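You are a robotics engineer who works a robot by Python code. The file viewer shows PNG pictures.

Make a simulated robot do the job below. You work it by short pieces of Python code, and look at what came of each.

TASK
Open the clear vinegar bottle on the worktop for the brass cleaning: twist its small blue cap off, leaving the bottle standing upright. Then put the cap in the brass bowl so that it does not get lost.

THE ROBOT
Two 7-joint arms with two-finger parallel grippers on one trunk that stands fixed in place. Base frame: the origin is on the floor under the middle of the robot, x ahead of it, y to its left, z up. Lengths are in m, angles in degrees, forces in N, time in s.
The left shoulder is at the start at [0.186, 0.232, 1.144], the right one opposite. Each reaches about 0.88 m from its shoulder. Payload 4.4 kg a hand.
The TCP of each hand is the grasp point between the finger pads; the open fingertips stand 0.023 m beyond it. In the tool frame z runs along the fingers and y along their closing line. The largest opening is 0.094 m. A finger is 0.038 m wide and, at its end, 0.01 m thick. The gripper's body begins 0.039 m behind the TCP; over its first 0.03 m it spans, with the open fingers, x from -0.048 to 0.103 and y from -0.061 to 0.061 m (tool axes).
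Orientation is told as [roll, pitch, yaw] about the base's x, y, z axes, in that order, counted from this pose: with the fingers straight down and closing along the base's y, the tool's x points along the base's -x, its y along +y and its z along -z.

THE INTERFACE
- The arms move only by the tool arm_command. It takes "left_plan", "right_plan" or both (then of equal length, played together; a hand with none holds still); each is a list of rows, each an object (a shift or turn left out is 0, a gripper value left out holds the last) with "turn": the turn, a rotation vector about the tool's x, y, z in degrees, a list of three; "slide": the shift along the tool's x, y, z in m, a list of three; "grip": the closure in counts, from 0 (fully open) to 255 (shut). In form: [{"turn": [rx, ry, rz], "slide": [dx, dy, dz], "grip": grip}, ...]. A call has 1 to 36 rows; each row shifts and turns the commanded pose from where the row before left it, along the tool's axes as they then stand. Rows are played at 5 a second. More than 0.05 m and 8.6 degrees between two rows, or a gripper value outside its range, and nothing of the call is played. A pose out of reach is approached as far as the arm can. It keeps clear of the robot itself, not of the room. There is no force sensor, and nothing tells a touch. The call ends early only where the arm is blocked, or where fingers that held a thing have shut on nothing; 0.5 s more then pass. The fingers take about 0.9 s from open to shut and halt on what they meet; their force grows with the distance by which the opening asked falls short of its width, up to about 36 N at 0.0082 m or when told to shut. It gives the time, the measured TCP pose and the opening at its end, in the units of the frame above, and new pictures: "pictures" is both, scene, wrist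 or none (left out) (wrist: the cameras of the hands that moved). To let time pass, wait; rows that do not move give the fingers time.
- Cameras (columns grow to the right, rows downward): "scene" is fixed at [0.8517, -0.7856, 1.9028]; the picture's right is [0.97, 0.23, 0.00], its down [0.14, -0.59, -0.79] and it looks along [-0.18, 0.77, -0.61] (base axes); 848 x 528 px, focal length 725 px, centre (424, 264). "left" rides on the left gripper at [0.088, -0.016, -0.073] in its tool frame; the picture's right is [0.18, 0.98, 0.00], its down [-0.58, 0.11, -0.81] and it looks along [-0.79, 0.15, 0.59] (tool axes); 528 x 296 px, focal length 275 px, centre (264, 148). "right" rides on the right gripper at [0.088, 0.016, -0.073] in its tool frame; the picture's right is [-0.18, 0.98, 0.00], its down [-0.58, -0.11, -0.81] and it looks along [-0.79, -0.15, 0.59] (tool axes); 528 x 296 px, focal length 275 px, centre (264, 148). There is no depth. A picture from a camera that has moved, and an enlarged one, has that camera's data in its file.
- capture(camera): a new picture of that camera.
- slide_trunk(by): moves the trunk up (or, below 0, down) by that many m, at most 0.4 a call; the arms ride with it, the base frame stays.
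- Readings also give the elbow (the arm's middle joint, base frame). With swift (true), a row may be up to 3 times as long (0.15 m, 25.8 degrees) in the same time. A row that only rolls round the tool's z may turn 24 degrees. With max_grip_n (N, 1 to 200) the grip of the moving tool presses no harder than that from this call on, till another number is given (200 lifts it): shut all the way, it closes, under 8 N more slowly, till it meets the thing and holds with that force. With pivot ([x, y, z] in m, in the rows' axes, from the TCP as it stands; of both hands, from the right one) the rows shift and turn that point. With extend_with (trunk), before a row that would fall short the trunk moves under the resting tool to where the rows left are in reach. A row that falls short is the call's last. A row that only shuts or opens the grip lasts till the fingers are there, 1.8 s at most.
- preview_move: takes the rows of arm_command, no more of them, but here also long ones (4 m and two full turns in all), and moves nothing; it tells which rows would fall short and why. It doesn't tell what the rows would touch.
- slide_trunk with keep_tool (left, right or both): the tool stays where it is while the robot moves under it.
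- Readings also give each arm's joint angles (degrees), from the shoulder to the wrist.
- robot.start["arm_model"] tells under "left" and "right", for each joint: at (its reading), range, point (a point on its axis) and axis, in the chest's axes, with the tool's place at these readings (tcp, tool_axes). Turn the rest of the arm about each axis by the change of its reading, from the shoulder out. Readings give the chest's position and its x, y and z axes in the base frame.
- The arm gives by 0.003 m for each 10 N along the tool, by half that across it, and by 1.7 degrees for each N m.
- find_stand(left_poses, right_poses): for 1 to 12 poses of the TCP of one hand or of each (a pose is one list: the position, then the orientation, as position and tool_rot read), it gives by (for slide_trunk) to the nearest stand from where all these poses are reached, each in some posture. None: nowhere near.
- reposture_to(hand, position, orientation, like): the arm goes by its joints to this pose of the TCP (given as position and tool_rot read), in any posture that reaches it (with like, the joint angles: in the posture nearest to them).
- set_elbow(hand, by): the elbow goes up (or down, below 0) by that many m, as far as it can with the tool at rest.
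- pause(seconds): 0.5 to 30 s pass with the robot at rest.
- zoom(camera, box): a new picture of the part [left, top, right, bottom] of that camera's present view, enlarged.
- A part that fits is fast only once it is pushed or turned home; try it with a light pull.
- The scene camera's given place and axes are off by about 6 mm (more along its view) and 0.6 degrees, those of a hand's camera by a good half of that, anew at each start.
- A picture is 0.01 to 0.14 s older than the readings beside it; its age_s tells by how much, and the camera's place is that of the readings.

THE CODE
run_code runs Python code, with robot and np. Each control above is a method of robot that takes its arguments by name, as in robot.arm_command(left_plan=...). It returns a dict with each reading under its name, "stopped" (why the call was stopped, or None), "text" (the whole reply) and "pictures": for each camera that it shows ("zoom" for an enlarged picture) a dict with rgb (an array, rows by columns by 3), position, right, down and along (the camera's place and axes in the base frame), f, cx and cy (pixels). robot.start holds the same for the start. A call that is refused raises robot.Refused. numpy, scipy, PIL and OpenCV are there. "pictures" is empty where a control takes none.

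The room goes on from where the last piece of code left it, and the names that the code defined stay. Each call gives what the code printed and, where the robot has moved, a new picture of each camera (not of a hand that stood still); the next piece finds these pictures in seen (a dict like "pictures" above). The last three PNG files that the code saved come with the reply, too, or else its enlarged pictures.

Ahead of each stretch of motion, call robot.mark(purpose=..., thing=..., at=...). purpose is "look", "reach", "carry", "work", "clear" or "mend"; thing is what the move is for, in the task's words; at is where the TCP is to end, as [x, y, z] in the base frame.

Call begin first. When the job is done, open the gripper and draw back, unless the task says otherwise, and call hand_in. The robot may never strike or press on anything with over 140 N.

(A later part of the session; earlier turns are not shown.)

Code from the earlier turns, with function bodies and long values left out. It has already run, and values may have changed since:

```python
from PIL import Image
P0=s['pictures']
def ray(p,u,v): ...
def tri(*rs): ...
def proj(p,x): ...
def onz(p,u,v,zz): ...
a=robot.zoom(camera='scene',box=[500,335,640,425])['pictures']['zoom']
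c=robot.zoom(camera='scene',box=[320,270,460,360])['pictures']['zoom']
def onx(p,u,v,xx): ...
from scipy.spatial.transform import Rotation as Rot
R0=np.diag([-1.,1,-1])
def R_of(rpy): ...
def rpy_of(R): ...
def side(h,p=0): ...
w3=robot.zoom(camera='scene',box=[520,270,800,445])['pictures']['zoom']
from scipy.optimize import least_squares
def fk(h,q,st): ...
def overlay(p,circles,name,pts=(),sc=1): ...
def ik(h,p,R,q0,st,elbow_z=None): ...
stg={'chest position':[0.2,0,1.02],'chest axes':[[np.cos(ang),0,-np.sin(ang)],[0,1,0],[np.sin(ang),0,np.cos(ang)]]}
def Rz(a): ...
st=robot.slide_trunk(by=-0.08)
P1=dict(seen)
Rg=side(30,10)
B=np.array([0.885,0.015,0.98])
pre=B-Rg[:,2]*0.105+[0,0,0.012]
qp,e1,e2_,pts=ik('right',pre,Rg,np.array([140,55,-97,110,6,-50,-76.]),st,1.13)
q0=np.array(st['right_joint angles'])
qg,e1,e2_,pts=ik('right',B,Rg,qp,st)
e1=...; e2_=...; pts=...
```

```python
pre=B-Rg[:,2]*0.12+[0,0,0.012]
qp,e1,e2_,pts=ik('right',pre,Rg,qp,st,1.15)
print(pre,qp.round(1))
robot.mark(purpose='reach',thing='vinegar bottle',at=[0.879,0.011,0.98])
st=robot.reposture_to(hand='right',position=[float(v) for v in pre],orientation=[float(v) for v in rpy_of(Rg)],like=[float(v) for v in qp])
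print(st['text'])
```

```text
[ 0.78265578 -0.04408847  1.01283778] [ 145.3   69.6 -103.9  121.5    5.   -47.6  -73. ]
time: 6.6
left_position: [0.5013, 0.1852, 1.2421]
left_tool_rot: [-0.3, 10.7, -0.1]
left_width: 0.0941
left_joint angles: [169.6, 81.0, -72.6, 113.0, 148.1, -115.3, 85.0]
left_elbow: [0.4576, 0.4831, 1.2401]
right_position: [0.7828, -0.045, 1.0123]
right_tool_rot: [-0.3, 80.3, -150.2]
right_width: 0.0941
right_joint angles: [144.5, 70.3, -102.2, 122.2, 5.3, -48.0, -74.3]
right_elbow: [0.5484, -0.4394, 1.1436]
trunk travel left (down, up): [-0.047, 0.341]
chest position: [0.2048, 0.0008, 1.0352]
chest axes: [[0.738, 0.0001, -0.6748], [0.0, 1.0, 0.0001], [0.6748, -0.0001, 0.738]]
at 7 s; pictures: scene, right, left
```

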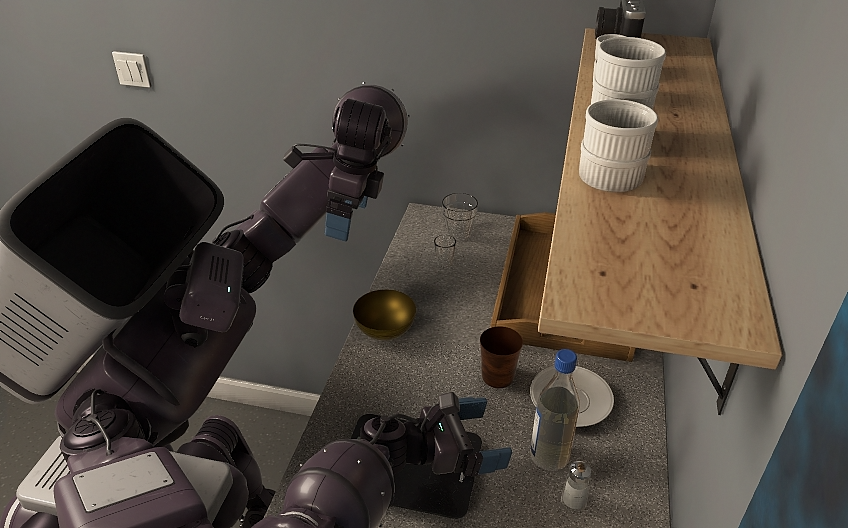

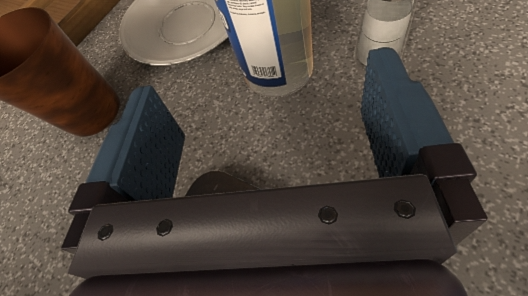

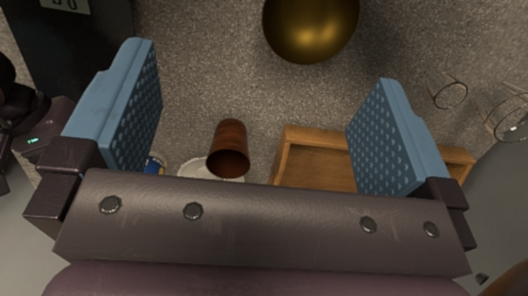

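```python
P2=dict(seen)
r1=robot.zoom(camera='right',box=[200,0,430,129])['pictures']['zoom']
s1=robot.zoom(camera='scene',box=[350,345,630,520])['pictures']['zoom']
bx,by=0.885,0.015
circ=[(bx,by,0.99,0.034),(bx,by,0.96,0.034),(bx,by,0.925,0.034),(bx,by,0.905,0.03),(0.928,-0.064,0.905,0.019),(0.928,-0.064,0.95,0.019)]
overlay(r1,circ,'o1.png',sc=2)
Rr=R_of(st['right_tool_rot']);pr=np.array(st['right_position'])
tips=[pr+Rr@np.array([x,y,0.023]) for x in (-0.019,0.019) for y in (-0.057,-0.047,0.047,0.057)]
overlay(s1,circ,'o2.png',pts=tips+[P2['right']['position']],sc=2)
overlay(P2['right'],[],'o3.png',pts=tips,sc=2)
```

```text
at 7 s; pictures: o1.png, o2.png, o3.png
```

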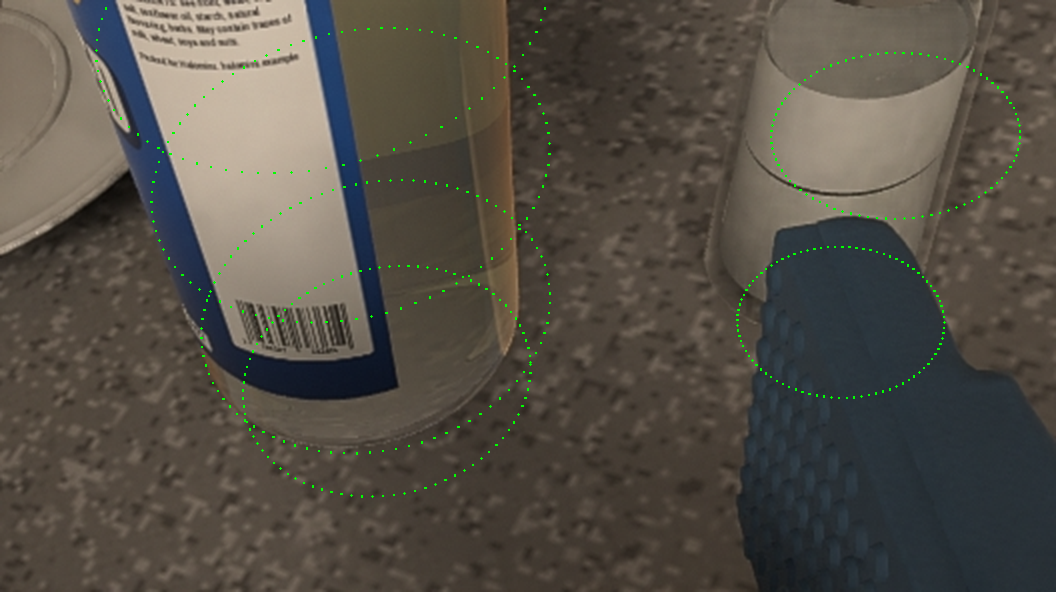

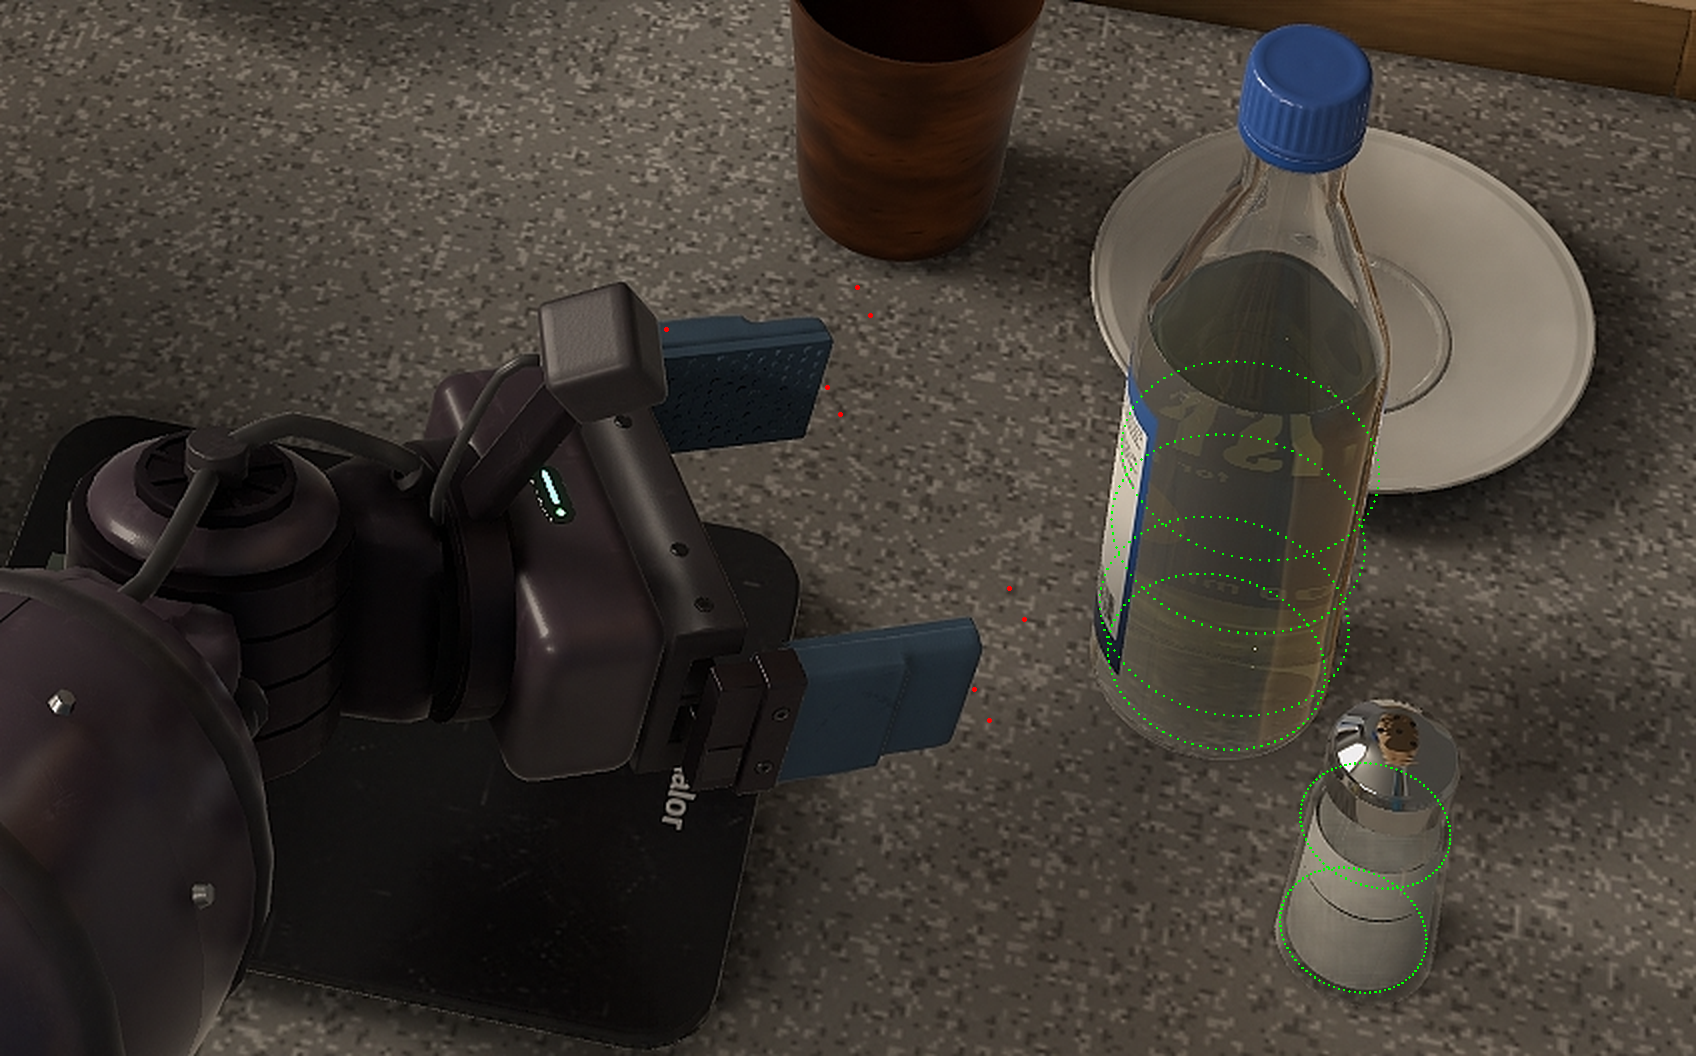

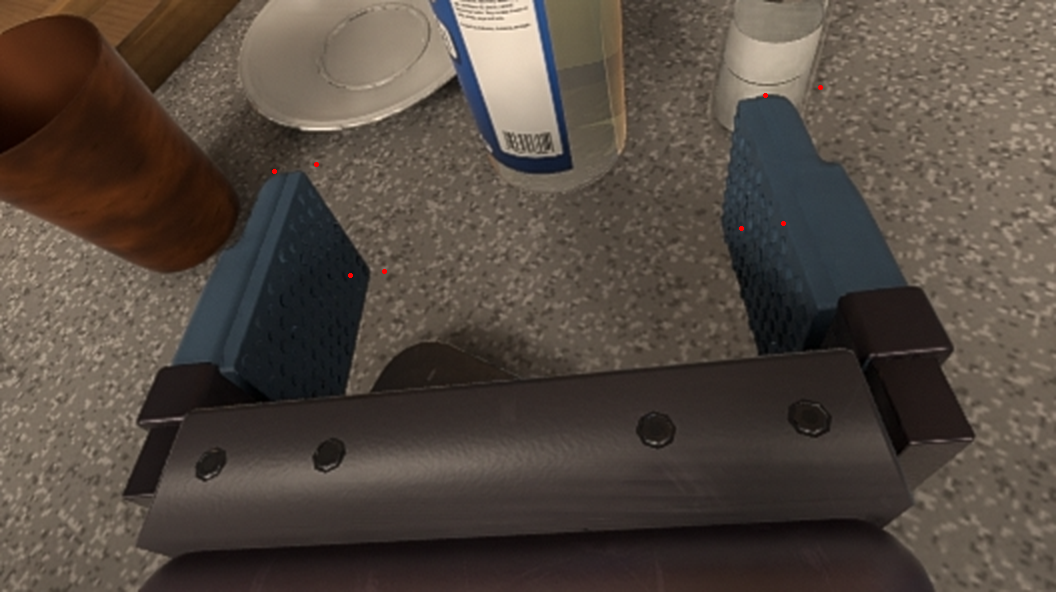

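```python
import cv2
# top-down rectified views of the worktop, matched by patches
def rect(p,zz,x0=0.45,x1=1.1,y0=-0.3,y1=0.7,res=0.001):
    xs=np.arange(x0,x1,res);ys=np.arange(y0,y1,res)
    X,Y=np.meshgrid(xs,ys)
    r=np.stack([X,Y,np.full_like(X,zz)],-1)-p['position']
    d=r@p['along']
    u=p['cx']+p['f']*(r@p['right'])/d-0.5;v=p['cy']+p['f']*(r@p['down'])/d-0.5
    u[d<0.01]=-10
    return cv2.remap(p['rgb'],u.astype('f'),v.astype('f'),cv2.INTER_CUBIC)
def hp(im):
    g=cv2.cvtColor(im,cv2.COLOR_RGB2GRAY).astype('f')
    return cv2.GaussianBlur(g,(0,0),1.3)-cv2.GaussianBlur(g,(0,0),5)
ZP=0.91
rs=rect(P0['scene'],ZP);hs=hp(rs)
views={'L0':('left',P0['left']),'R0':('right',P0['right']),'L1':('left',P1['left']),'R1':('right',P1['right']),'R2':('right',P2['right'])}
matches=[]
def okpatch(a):
    a=a.astype('f');g=cv2.GaussianBlur(a.mean(2),(0,0),4)
    sat=cv2.GaussianBlur((a.max(2)-a.min(2))/(a.max(2)+1),(0,0),2)
    return g.min()>40 and g.max()/g.min()<1.5 and sat.max()<0.35
for k,(h,p) in views.items():
    rv=rect(p,ZP);hv=hp(rv);n=0;ds=[]
    for j in range(60,940,25):
        for i in range(55,600,25):
            W=22;Sg=30
            if not(okpatch(rv[j-W:j+W+1,i-W:i+W+1])): continue
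            m=cv2.matchTemplate(hs[j-W-Sg:j+W+Sg+1,i-W-Sg:i+W+Sg+1],hv[j-W:j+W+1,i-W:i+W+1],cv2.TM_CCOEFF_NORMED)
            _,mx,_,(a_,b_)=cv2.minMaxLoc(m)
            if mx<0.55 or min(a_,b_)==0 or a_==m.shape[1]-1 or b_==m.shape[0]-1: continue
            da=(m[b_,a_-1]-m[b_,a_+1])/(2*(m[b_,a_-1]-2*mx+m[b_,a_+1]));db=(m[b_-1,a_]-m[b_+1,a_])/(2*(m[b_-1,a_]-2*mx+m[b_+1,a_]))
            X=np.array([0.45+i*0.001,-0.3+j*0.001,ZP]);d=np.array([a_+da-Sg,b_+db-Sg,0])*0.001
            matches.append((k,proj(p,X),proj(P0['scene'],X+d)));n+=1;ds.append(d)
    print(k,n,np.mean(ds,0).round(4) if n else '',np.std(ds,0).round(4) if n else '')
Image.fromarray(P2['left']['rgb']).resize((1584,888),Image.LANCZOS).save('l.png')
Image.fromarray(P2['right']['rgb']).resize((1584,888),Image.LANCZOS).save('r.png')
```

```text
L0 123 [-0.002  -0.0143  0.    ] [0.0089 0.0119 0.    ]
R0 64 [-0.0025 -0.0095  0.    ] [0.0108 0.0114 0.    ]
L1 81 [-0.0017 -0.0161  0.    ] [0.0041 0.0067 0.    ]
R1 78 [-0.0014 -0.0082  0.    ] [0.0124 0.0109 0.    ]
R2 17 [-0.0064 -0.0148  0.    ] [0.0086 0.0053 0.    ]
at 7 s; pictures: l.png, r.png
```

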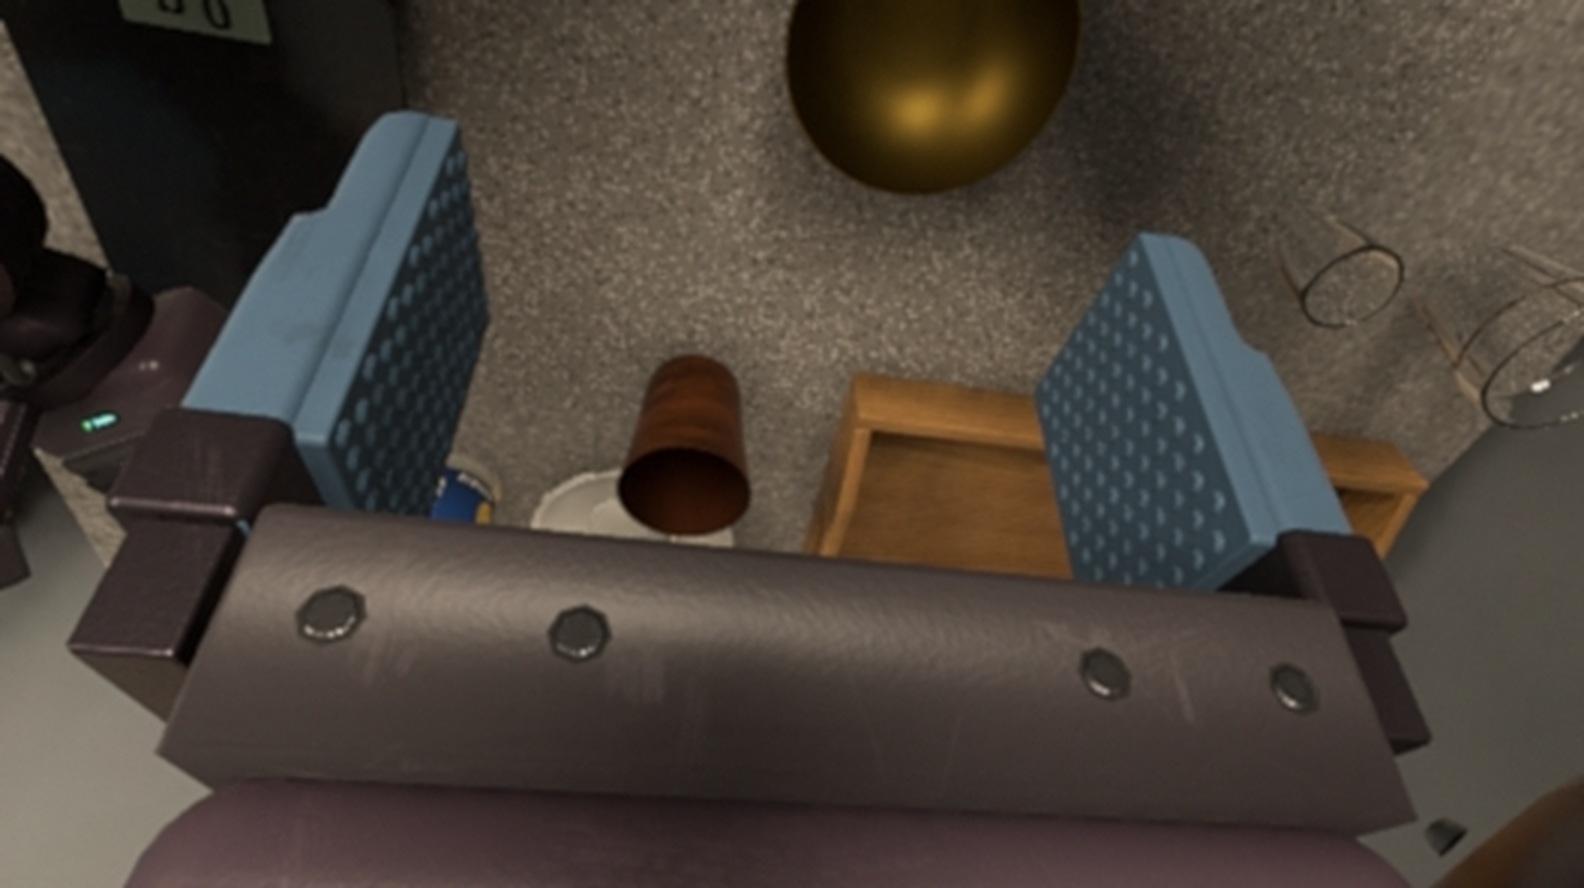

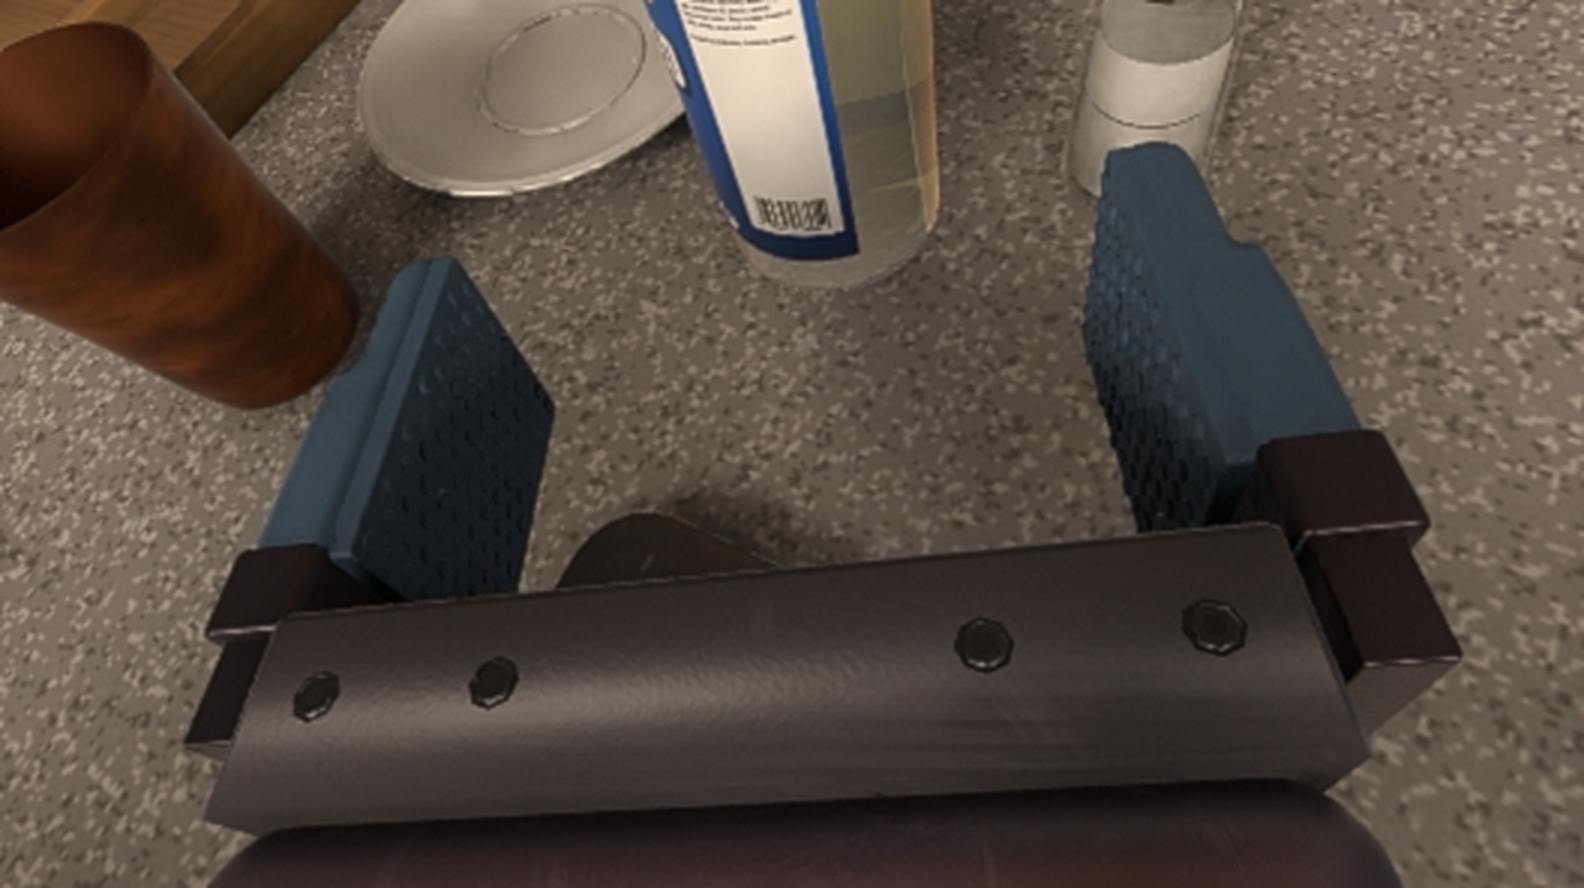

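```python
def adj(p,e):
    M=np.column_stack([p['right'],p['down'],p['along']]);M2=M@Rot.from_rotvec(e[3:6]).as_matrix()
    q=dict(p);q['position']=np.array(p['position'])+M@e[:3];q['right'],q['down'],q['along']=M2.T;return q
def projn(p,X):
    r=np.atleast_2d(X)-p['position'];d=r@p['along']
    return np.stack([p['cx']+p['f']*(r@p['right'])/d,p['cy']+p['f']*(r@p['down'])/d],1)
def onzn(p,uv,zz):
    d=p['along']+np.outer((uv[:,0]-p['cx'])/p['f'],p['right'])+np.outer((uv[:,1]-p['cy'])/p['f'],p['down'])
    return p['position']+d*((zz-p['position'][2])/d[:,2])[:,None]
st2=st
keys=list(views)
MM={k:(np.array([m[1] for m in matches if m[0]==k]),np.array([m[2] for m in matches if m[0]==k])) for k in keys}
def toolpts(stt,h,P): return np.array(stt[h+'_position'])+np.array(P)@R_of(stt[h+'_tool_rot']).T
obsL=np.array([(331,614),(579,633),(1105,674),(1294,688),(457,121),(1142,236),(490,322),(1035,393)])/3
obsR=np.array([(317,695),(494,682),(985,644),(1214,627),(454,258),(1106,153),(555,408),(1083,333)])/3
obsS=np.array([(623,422),(680,549),(704,605),(832,337),(972,619),(807,436)])/2
def res(x,split=False):
    E={'scene':x[0:6],'left':x[6:12],'right':x[12:18]};zt=x[18];sx,sa,sb,sz,tx,ty,tz=x[19:26]
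    V={k:x[26+6*i:32+6*i] for i,k in enumerate(keys)}
    r=[E['scene']/np.array([.005,.005,.008,.008,.008,.008]),E['left']/np.array([.003]*3+[.005]*3),E['right']/np.array([.003]*3+[.005]*3),[(tx-.0185)/.001,(ty-.0473)/.0007,(tz-.0225)/.001]]
    for k in keys: r.append(V[k]/np.array([.0006]*3+[.0025]*3))
    G=[(sx,-sb,sz),(sx,-sa,sz),(sx,sa,sz),(sx,sb,sz),(tx,-ty,tz),(tx,ty,tz),(-tx,-ty,tz),(-tx,ty,tz)]
    g=[(projn(adj(P2['left'],E['left']),toolpts(st2,'left',G))-obsL).ravel()/0.8,
       (projn(adj(P2['right'],E['right']),toolpts(st2,'right',G))-obsR).ravel()/0.8,
       (projn(adj(s1,E['scene']),toolpts(st2,'right',G[1:7]))-obsS).ravel()/2.5]
    Sc=adj(P0['scene'],E['scene']);m={}
    for k in keys:
        h,p=views[k];m[k]=(onzn(adj(p,E[h]+V[k]),MM[k][0],zt)-onzn(Sc,MM[k][1],zt))[:,:2]/0.001
    if split: return g,m
    return np.concatenate([np.ravel(a_) for a_ in r+g+list(m.values())])
x0=np.zeros(26+6*len(keys));x0[18:26]=[0.91,0.025,0.02,0.038,-0.048,.0185,.047,.0225]
sol=least_squares(res,x0,loss='soft_l1',x_scale=0.003)
g,m=res(sol.x,True)
for k in keys:
    ok=np.linalg.norm(m[k],axis=1)<2;print(k,ok.sum(),len(ok),m[k][ok].std(0));MM[k]=(MM[k][0][ok],MM[k][1][ok])
sol=least_squares(res,sol.x,loss='soft_l1',x_scale=0.003)
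x=sol.x;np.set_printoptions(suppress=True,linewidth=160)
print(x[:18].reshape(3,6).round(4),x[18:26].round(4));print(x[26:].reshape(-1,6).round(4))
g,m=res(x,True);print([a_.round(1) for a_ in g])
E={'scene':x[0:6],'left':x[6:12],'right':x[12:18]};ZT=x[18]
Sc=adj(P0['scene'],E['scene'])
print('back edge',onz(Sc,664,355,ZT),onz(Sc,669,525,ZT))
```

```text
L0 85 123 [0.33396976 0.52892766]
R0 34 64 [0.66173989 0.26221056]
L1 76 81 [0.19909904 0.59959636]
R1 41 78 [0.70162258 0.63331832]
R2 14 17 [0.35772482 0.5918422 ]
[[ 0.0043  0.0008 -0.0039  0.0066  0.0038 -0.0039]
 [-0.0006 -0.0001  0.0037 -0.0044 -0.0019 -0.0046]
 [ 0.0045  0.0002 -0.0024 -0.0011 -0.0034  0.0068]] [ 0.9089  0.0253  0.0214  0.0389 -0.0468  0.0181  0.0472  0.0227]
[[ 0.     -0.0001  0.0005  0.0001 -0.0003 -0.0001]
 [-0.0003 -0.0001  0.0005 -0.0001 -0.0052 -0.0017]
 [ 0.0004  0.0007 -0.0008 -0.0016  0.0001  0.0006]
 [-0.0006 -0.0002 -0.      0.0001 -0.002  -0.0011]
 [-0.0002  0.0002  0.0001 -0.0011 -0.0004  0.0006]]
[array([-0.1,  0. , -0.1,  0. ,  0.1, -0.2, -0. , -0. ,  0.5,  1. , -0.2, -0.7, -0.5, -0.1,  0.2, -0.2]), array([-0. , -0. , -0.2, -0.2, -0.3,  0.3, -0. ,  0.2,  0.3, -0.3,  1.4, -0.5,  0.3, -0.8,  0.6,  2.1]), array([ 0.6,  0.2,  0.4,  0.3,  0.3,  0. , -0. ,  1.1, -0.8, -0.5, -0.8,  0.3])]
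back edge [1.0881 0.3145 0.9089] [ 1.0839 -0.0695  0.9089]
at 7 s; pictures: none, as the robot has not moved
```

```python
r1c=adj(r1,E['right']);s1c=adj(s1,E['scene']);ac=adj(a,E['scene']);w3c=adj(w3,E['scene'])
def fitcyl(obs,c0):
    def f(c_):
        r=[]
        for p,u,v in obs:
            o,d=ray(p,u,v);n=np.array([-d[1],d[0]])/np.hypot(d[0],d[1])
            r.append(abs(n@(c_[:2]-o[:2]))-c_[2])
        return np.array(r)*1000
    r=least_squares(f,c0);return r.x.round(4),r.fun.round(2)
print('bottle',fitcyl([(r1c,70/2,5/2),(r1c,130/2,180/2),(r1c,508/2,5/2),(r1c,518/2,250/2),(s1c,1112/2,490/2),(s1c,1097/2,600/2),(s1c,1365/2,520/2),(s1c,1345/2,630/2)],np.array([.893,.024,.034])))
print('shaker',fitcyl([(r1c,738/2,80/2),(r1c,708/2,230/2),(r1c,982/2,90/2),(r1c,938/2,230/2),(s1c,1297/2,830/2),(s1c,1280/2,900/2),(s1c,1447/2,870/2),(s1c,1434/2,940/2)],np.array([.935,-.056,.02])))
print('cap top',[onz(ac,405,124,zz) for zz in (1.13,1.135,1.14,1.145)])
print('shaker top',[onz(s1c,1398/2,738/2,zz) for zz in (0.98,0.99,1.0)])
print('shelf under',onx(w3c,773,299,1.0835));q_=onx(w3c,773,299,1.0835);print(onz(w3c,58,187,q_[2]))
print('bowl',tri(ray(adj(c,E['scene']),391,234),ray(adj(P1['left'],E['left']),311,17)))
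```

```text
bottle (array([0.8929, 0.0193, 0.0334]), array([-0.66,  0.4 , -0.07, -0.15,  0.29, -0.  , -0.17,  0.36]))
shaker (array([ 0.9374, -0.0598,  0.0198]), array([-0.75,  0.86, -0.3 ,  0.42, -0.45,  0.32, -0.47,  0.37]))
cap top [array([0.8928, 0.033 , 1.13  ]), array([0.8926, 0.0277, 1.135 ]), array([0.8924, 0.0224, 1.14  ]), array([0.8921, 0.0171, 1.145 ])]
shaker top [array([ 0.9392, -0.0485,  0.98  ]), array([ 0.9383, -0.0565,  0.99  ]), array([ 0.9374, -0.0645,  1.    ])]
shelf under [ 1.0835 -0.213   1.3898]
[ 0.8495 -0.213   1.3898]
bowl (array([0.5365, 0.2598, 0.9594]), [0.0019, 0.0019])
at 7 s; pictures: none, as the robot has not moved
```

```python
def ease(t,a=0.3):
    t=min(max(t,0),1);v=1/(1-a)
    if t<a: return v*t*t/(2*a)
    if t>1-a: return 1-v*(1-t)**2/(2*a)
    return v*(t-a/2)
def rows_from(p0,R0_,poses,grips=None):
    rows=[];p,R=np.array(p0),R0_
    for i,(pn,Rn) in enumerate(poses):
        r={'slide':[float(v) for v in R.T@(np.array(pn)-p)],'turn':[float(v) for v in Rot.from_matrix(R.T@Rn).as_rotvec(degrees=True)]}
        if grips is not None and grips[i] is not None: r['grip']=int(grips[i])
        rows.append(r);p,R=np.array(pn),Rn
    return rows
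def pose(h): return np.array(st[h+'_position']),R_of(st[h+'_tool_rot'])
B0=np.array([0.8929,0.0193])
hd=np.array([np.cos(np.radians(30)),np.sin(np.radians(30))])
G=np.array([*(B0-0.005*hd),0.98])
n=9
poses=[(pre+(G-pre)*ease(i/n,0.4),Rg) for i in range(1,n+1)]
rows=rows_from(pre,Rg,poses)+[{'grip':255}]
t=robot.preview_move(right_plan=rows)['text'];print(t)
if 'every row' in t:
    robot.mark(purpose='reach',thing='vinegar bottle',at=[float(v) for v in G])
    st=robot.arm_command(right_plan=rows);print(G,st['text'])
```

```text
every row is in reach
[0.88856987 0.0168     0.98      ] time: 10.3
left_position: [0.5012, 0.1853, 1.2423]
left_tool_rot: [-0.3, 10.7, -0.1]
left_width: 0.0941
left_joint angles: [169.4, 81.0, -72.7, 113.0, 148.0, -115.2, 84.8]
left_elbow: [0.4563, 0.4826, 1.2408]
right_position: [0.8879, 0.0167, 0.9804]
right_tool_rot: [-0.8, 80.0, -150.6]
right_width: 0.0642
right_joint angles: [139.9, 54.9, -101.6, 97.1, 2.9, -38.2, -71.8]
right_elbow: [0.5978, -0.36, 1.1165]
right joints allow a turn about the tool's z of: [310.0, -150.0]
trunk travel left (down, up): [-0.047, 0.341]
chest position: [0.2061, 0.0011, 1.0384]
chest axes: [[0.7401, 0.0, -0.6725], [0.0, 1.0, 0.0], [0.6725, 0.0, 0.7401]]
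at 10 s; pictures: scene, right
```

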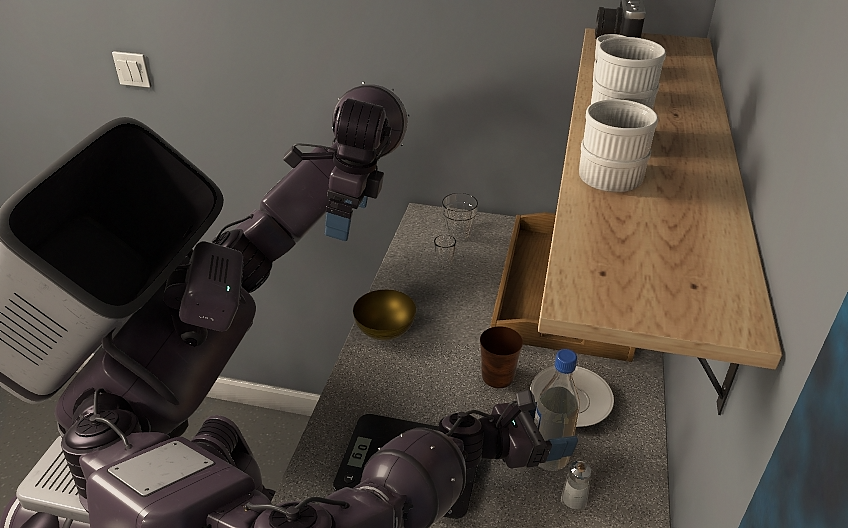

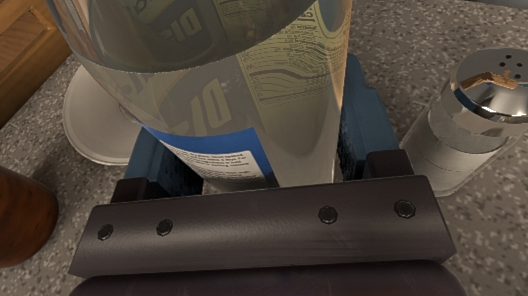

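```python
a2=robot.zoom(camera='scene',box=[500,335,640,425])['pictures']['zoom']
def capblob(p):
    im=p['rgb'].astype(int);m=((im[...,2]>im[...,0]+25)&(im[...,2]>im[...,1]*1.35)).astype('uint8')
    n,lab,stt,cen=cv2.connectedComponentsWithStats(m);i=1+np.argmax(stt[1:,4]);return stt[i],cen[i].round(1)
print(capblob(a),capblob(a2))
D=np.array([-0.038,0.008,0]);B1=B0+D[:2]
pl,Rl=pose('left')
def leftpath(n,yaw,end):
    out=[]
    for i in range(1,n+1):
        u=ease(i/n,0.3);w_=ease(i/(n-3),0.12)
        p=pl+(end-pl)*u
        p[2]=pl[2]+(end[2]-pl[2])*ease(min(u/0.78,1),0.25)
        tilt=Rot.from_rotvec(Rot.from_matrix(Rl@R0.T).as_rotvec()*(1-ease(min(u/0.6,1),0.3))).as_matrix()
        out.append((p,tilt@Rz(yaw*w_)@R0))
    return out
endL=np.array([*B1,1.163])
for yaw in (-190,-195,-200,-205,-210):
    ps=leftpath(32,yaw,endL)
    rows=rows_from(pl,Rl,ps)
    print(yaw,max(np.linalg.norm(r['turn']) for r in rows),robot.preview_move(left_plan=rows)['text'][:300])
ps=leftpath(32,-197,endL);rows=rows_from(pl,Rl,ps)
for tw in (310,320,330,340):
    print(tw,robot.preview_move(left_plan=rows+[{'slide':[0,0,0.015]},{'turn':[0,0,-tw/2]},{'turn':[0,0,-tw/2]},{'slide':[0,0,-0.028]}])['text'][:300])
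q=np.array(st['left_joint angles'])
for i,(p,R) in enumerate(ps):
    q,e1,e2_,pts=ik('left',p,R,q,st)
    if i%3==1: print(p.round(3),q.round(0),round(e1,4),round(e2_,1),pts[3].round(3))
```

```text
(array([  334,    83,   129,   144, 14525], dtype=int32), array([397.3, 153.8])) (array([  335,    83,   129,   144, 14594], dtype=int32), array([398.4, 153.9]))
-190 7.523922532663172 every row is in reach
-195 7.7176478557438095 every row is in reach
-200 7.911481345023612 every row is in reach
-205 8.105415240408837 every row is in reach
-210 8.29944250328982 every row is in reach
310 every row is in reach
320 every row is in reach
330 every row is in reach
340 left hand would fall short: row 35, 36 (row 35: joint 1, 7 at its end (1 is at the shoulder); short by 0.001 m and 4.0 degrees; another posture of the arm reaches the last pose; with extend_with the robot looks for a place from which the rows are in reach)
[0.504 0.184 1.242] [ 169.   81.  -72.  113.  148. -115.   80.] 0.0 0.0 [0.46  0.483 1.241]
[0.522 0.176 1.241] [ 168.   79.  -73.  111.  145. -115.   58.] 0.0 0.0 [0.469 0.474 1.242]
[0.554 0.162 1.235] [ 165.   76.  -72.  107.  140. -115.   33.] 0.0 0.0 [0.489 0.458 1.238]
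[0.599 0.142 1.218] [ 159.   71.  -69.  103.  131. -115.    8.] 0.0 0.0 [0.518 0.436 1.223]
[0.646 0.12  1.2  ] [ 154.   66.  -66.   98.  122. -115.  -19.] 0.0 0.0 [0.545 0.411 1.206]
[0.694 0.099 1.182] [ 150.   61.  -65.   92.  114. -114.  -46.] 0.0 0.0 [0.568 0.384 1.19 ]
[0.741 0.078 1.167] [ 148.   55.  -65.   83.  107. -114.  -75.] 0.0 0.0 [0.588 0.35  1.177]
[0.788 0.057 1.163] [ 148.   48.  -66.   70.  102. -115. -105.] 0.0 0.0 [0.601 0.307 1.175]
[0.825 0.041 1.163] [ 149.   42.  -67.   57.   98. -115. -136.] 0.0 0.0 [0.606 0.265 1.178]
[0.847 0.031 1.163] [ 150.   37.  -68.   47.   95. -114. -151.] 0.0 0.0 [0.606 0.234 1.181]
[0.855 0.027 1.163] [ 151.   35.  -69.   43.   94. -114. -153.] 0.0 0.0 [0.605 0.222 1.183]
at 10 s; pictures: scene, 076_zoom.png
```

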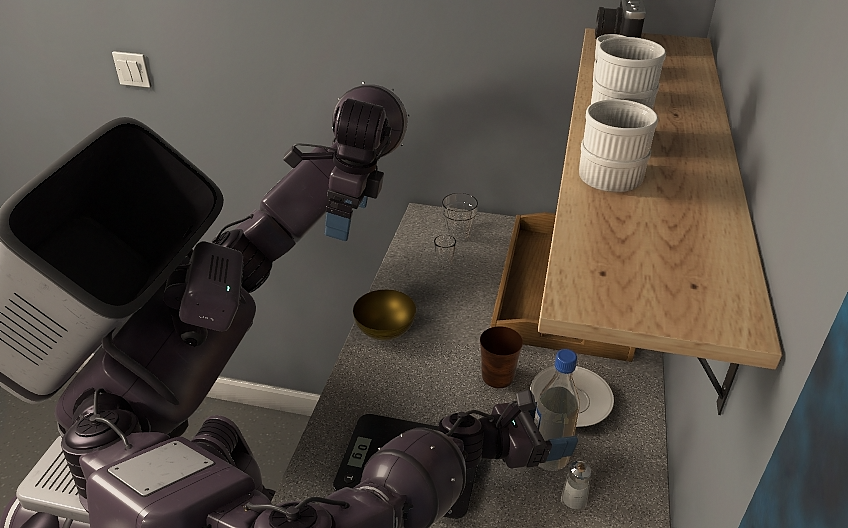

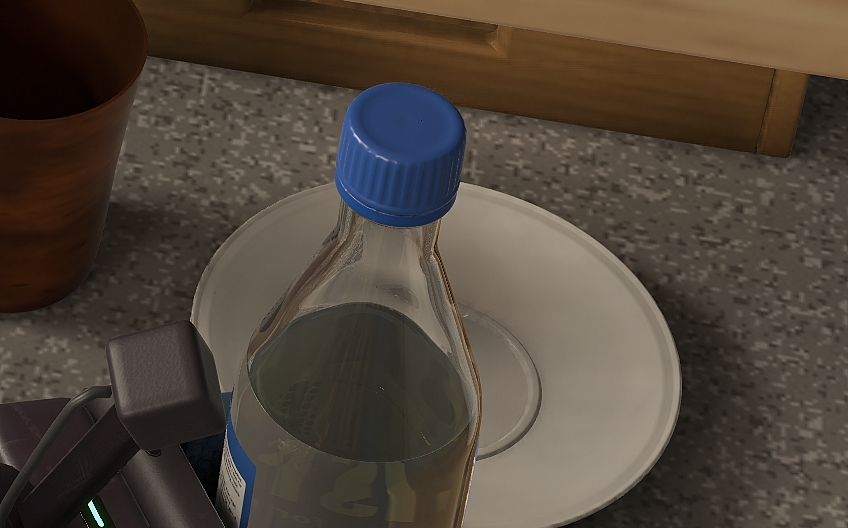

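```python
def leftpath(n,yaw,end):
    out=[]
    for i in range(1,n+1):
        u=ease(i/n,0.25);w_=ease(i/(n-4),0.12)
        p=pl+(end-pl)*u
        p[2]=pl[2]+(end[2]-pl[2])*ease(min(u/0.8,1),0.25)
        tilt=Rot.from_rotvec(Rot.from_matrix(Rl@R0.T).as_rotvec()*(1-ease(min(u/0.6,1),0.3))).as_matrix()
        out.append((p,tilt@Rz(yaw*w_)@R0))
    return out
n=33;YAW0=-205;endL=np.array([*B1,1.162])
ps=leftpath(n,YAW0,endL)
rowsL=rows_from(pl,Rl,ps,[None]*(n-6)+[25,50,70,70,70,70])
m_=11;psR=[]
for i in range(1,n+1):
    t=min(i/m_,1)
    psR.append((G+D*ease((t-0.1)/0.8,0.4)+np.array([0,0,0.008*min(1,1.3*np.sin(np.pi*t))]),Rg))
rowsR=rows_from(G,Rg,psR)
t=robot.preview_move(left_plan=rowsL,right_plan=rowsR)['text'];print(t)
if 'short' not in t:
    robot.mark(purpose='reach',thing='small blue cap of the vinegar bottle',at=[float(B1[0]),float(B1[1]),1.148])
    st=robot.arm_command(left_plan=rowsL,right_plan=rowsR);print(endL,G+D,st['text'])
    cmdL=ps[-1];cmdR=psR[-1]
    a3=robot.zoom(camera='scene',box=[475,320,615,410])['pictures']['zoom']
```

```text
every row is in reach
[0.8549 0.0273 1.162 ] [0.85056987 0.0248     0.98      ] time: 17.6
left_position: [0.8542, 0.0275, 1.1616]
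left_tool_rot: [0.1, 0.0, 155.1]
left_width: 0.068
left_joint angles: [152.0, 35.7, -71.8, 43.4, 97.1, -112.9, -161.5]
left_elbow: [0.5996, 0.2248, 1.1872]
right_position: [0.8506, 0.0241, 0.9785]
right_tool_rot: [-0.8, 79.9, -150.6]
right_width: 0.0642
right_joint angles: [140.9, 56.0, -101.6, 104.5, 3.7, -44.4, -72.1]
right_elbow: [0.5989, -0.3624, 1.1172]
left joints allow a turn about the tool's z of: [10.0, -330.0]
right joints allow a turn about the tool's z of: [310.0, -120.0]
trunk travel left (down, up): [-0.047, 0.341]
chest position: [0.2052, 0.0004, 1.037]
chest axes: [[0.7386, 0.0, -0.6741], [0.0, 1.0, 0.0], [0.6741, 0.0, 0.7386]]
at 18 s; pictures: scene, right, left, 089_zoom.png
```

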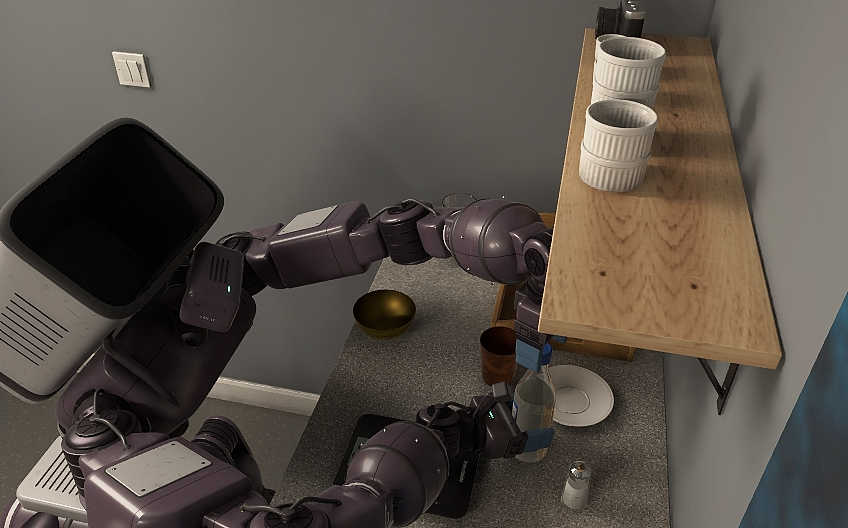

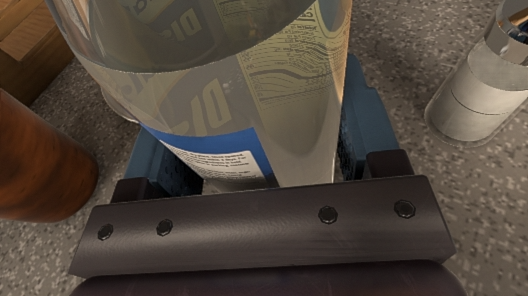

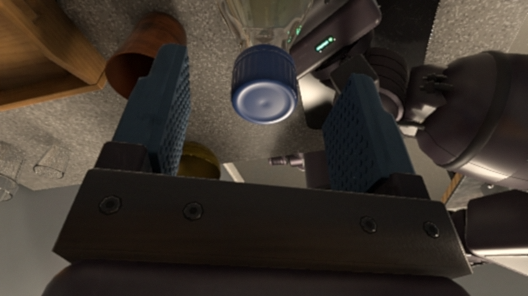

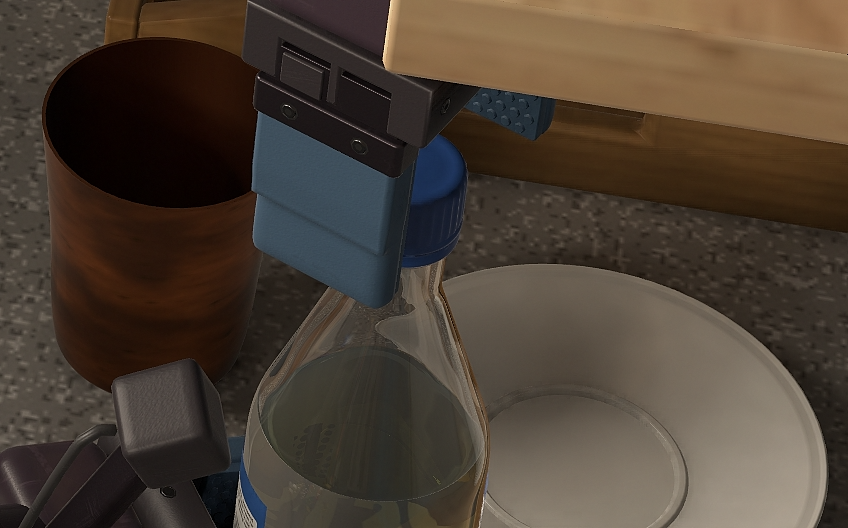

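```python
P3=dict(seen);st3=st
l3=robot.zoom(camera='left',box=[176,35,352,134])['pictures']['zoom']
b3=robot.zoom(camera='scene',box=[465,390,605,480])['pictures']['zoom']
l3c=adj(l3,E['left']);a3c=adj(a3,E['scene']);b3c=adj(b3,E['scene'])
bx,by=B1
circ=[(bx,by,1.142,0.0145),(bx,by,1.122,0.016)]
overlay(l3c,circ,'o1.png',pts=[(bx,by,1.143)],sc=2)
overlay(a3c,circ+[(bx,by,1.03,0.0334)],'o2.png',sc=2)
overlay(b3c,[(bx,by,ZT,0.03),(bx,by,ZT+0.008,0.0334)],'o3.png',sc=1)
print(tri(ray(l3c,(264.5-176)*3,(102-35)*3),ray(a3c,406,169)))
```

```text
(array([0.8539, 0.0278, 1.1433]), [0.0014, 0.0014])
at 18 s; pictures: o1.png, o2.png, o3.png
```

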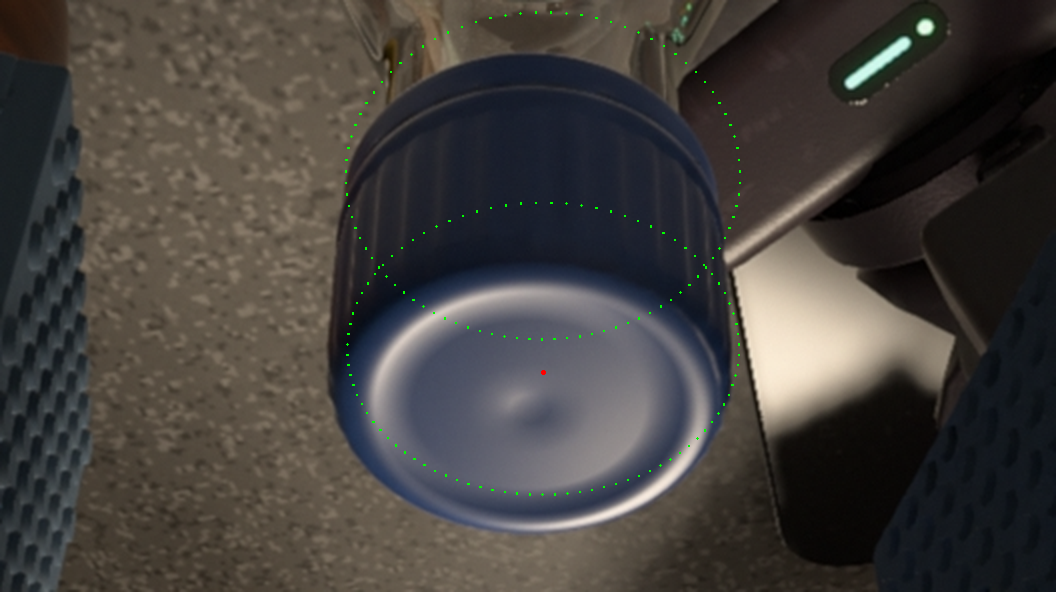

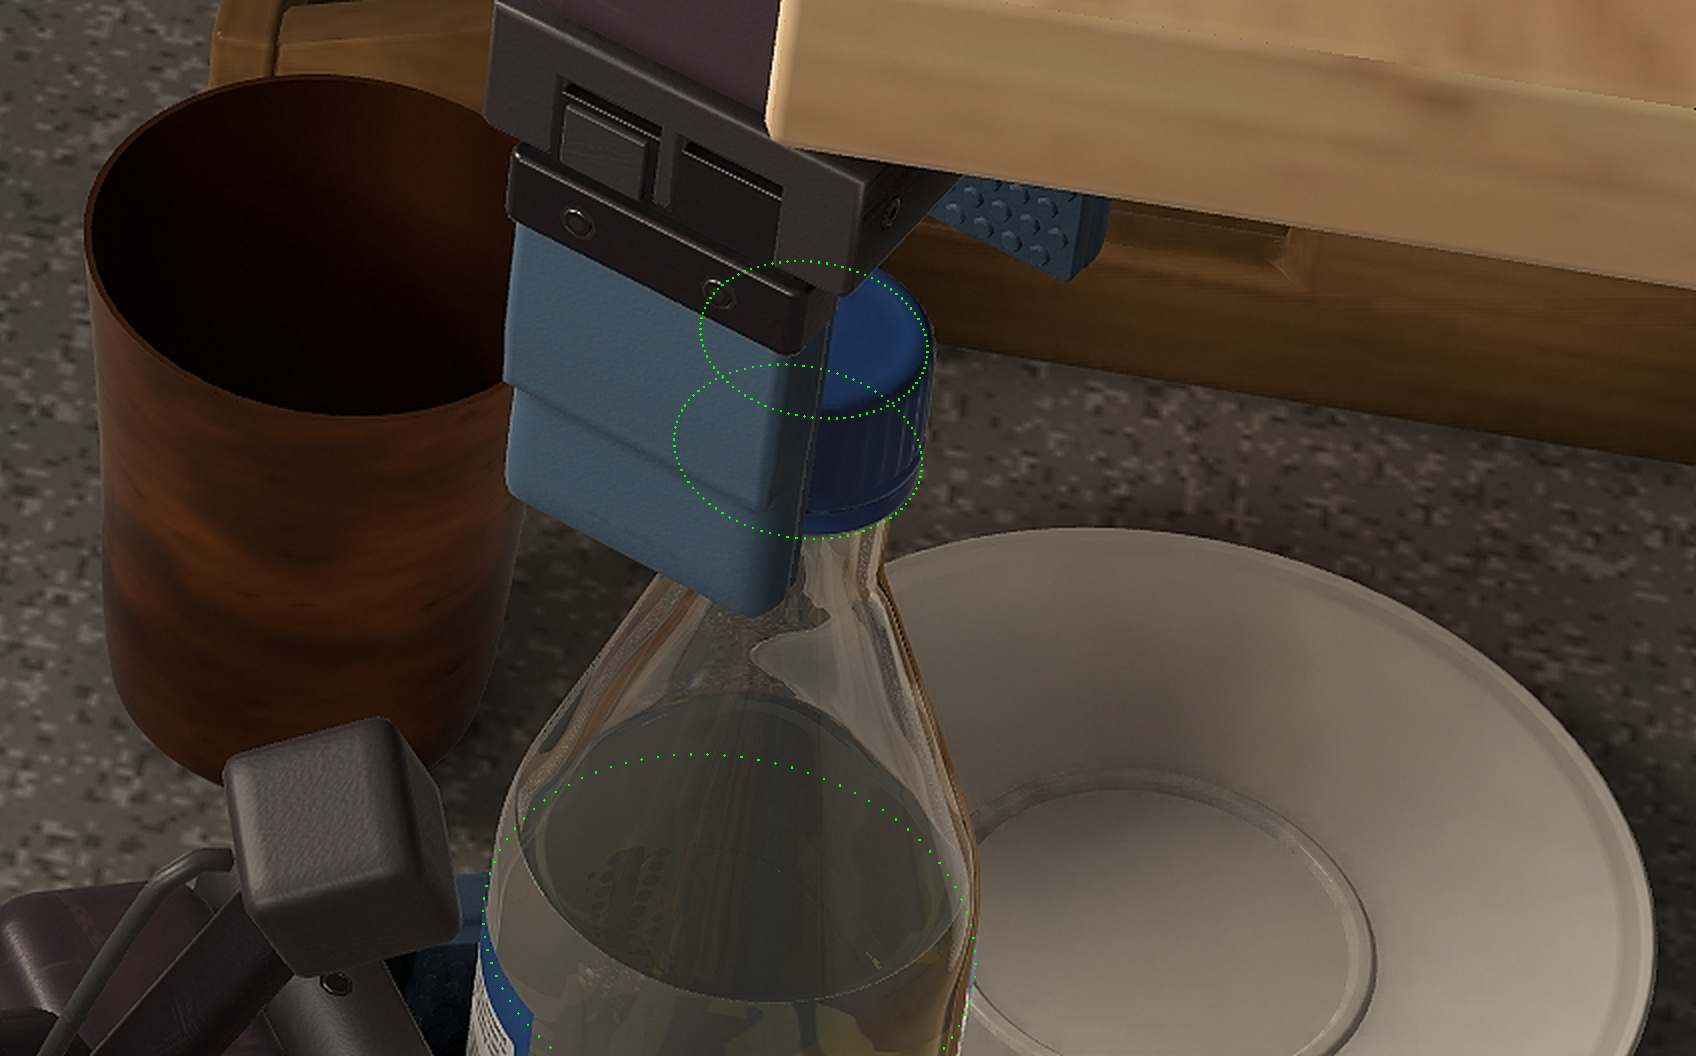

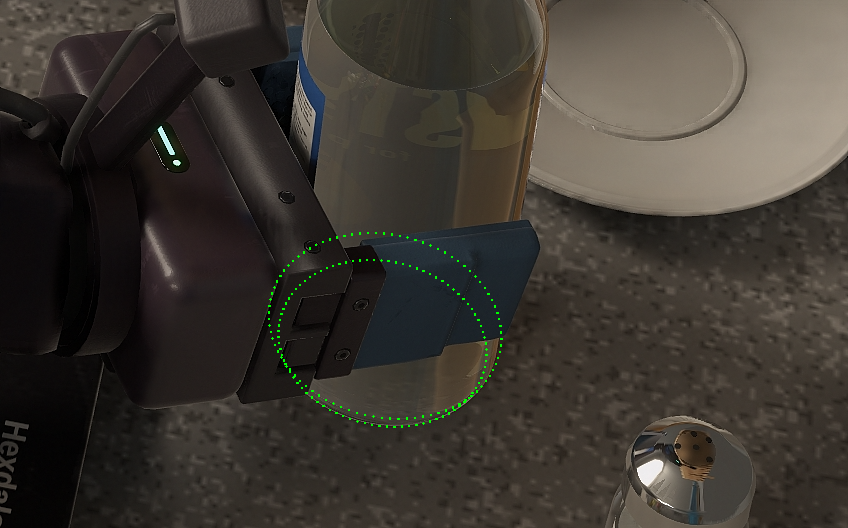

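```python
robot.mark(purpose='reach',thing='small blue cap',at=[0.855,0.0275,1.148])
rows=[{'slide':[0,0,0.004]},{'slide':[0,0,0.006],'grip':100},{'slide':[0,0,0.0035],'grip':130},{'grip':255}]
st=robot.arm_command(left_plan=rows);print(st['text'])
l4=robot.zoom(camera='left',box=[176,45,352,144])['pictures']['zoom']
a4=robot.zoom(camera='scene',box=[475,320,615,410])['pictures']['zoom']
tw=[4,8,12,16]+[19]*14+[11,7,3];print(sum(tw))
rowsT=[{'turn':[0,0,-d],'slide':[0,0,-0.003*d/360]} for d in tw]
print(robot.preview_move(left_plan=rowsT)['text'])
```

```text
time: 19.7
left_position: [0.854, 0.0269, 1.1482]
left_tool_rot: [0.1, -0.1, 155.1]
left_width: 0.0306
left_joint angles: [150.6, 36.5, -71.4, 45.8, 96.9, -112.1, -160.2]
left_elbow: [0.6064, 0.2289, 1.1795]
right_position: [0.8506, 0.0239, 0.9785]
right_tool_rot: [-1.5, 79.9, -151.4]
right_width: 0.0642
right_joint angles: [140.8, 56.0, -101.5, 104.5, 3.7, -44.4, -72.0]
right_elbow: [0.5989, -0.3624, 1.1172]
left joints allow a turn about the tool's z of: [10.0, -330.0]
trunk travel left (down, up): [-0.047, 0.341]
chest position: [0.2051, 0.0004, 1.037]
chest axes: [[0.7388, 0.0, -0.6739], [0.0, 1.0, 0.0], [0.6739, 0.0, 0.7388]]
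327
every row is in reach
at 20 s; pictures: scene, left, 094_zoom.png, 095_zoom.png
```

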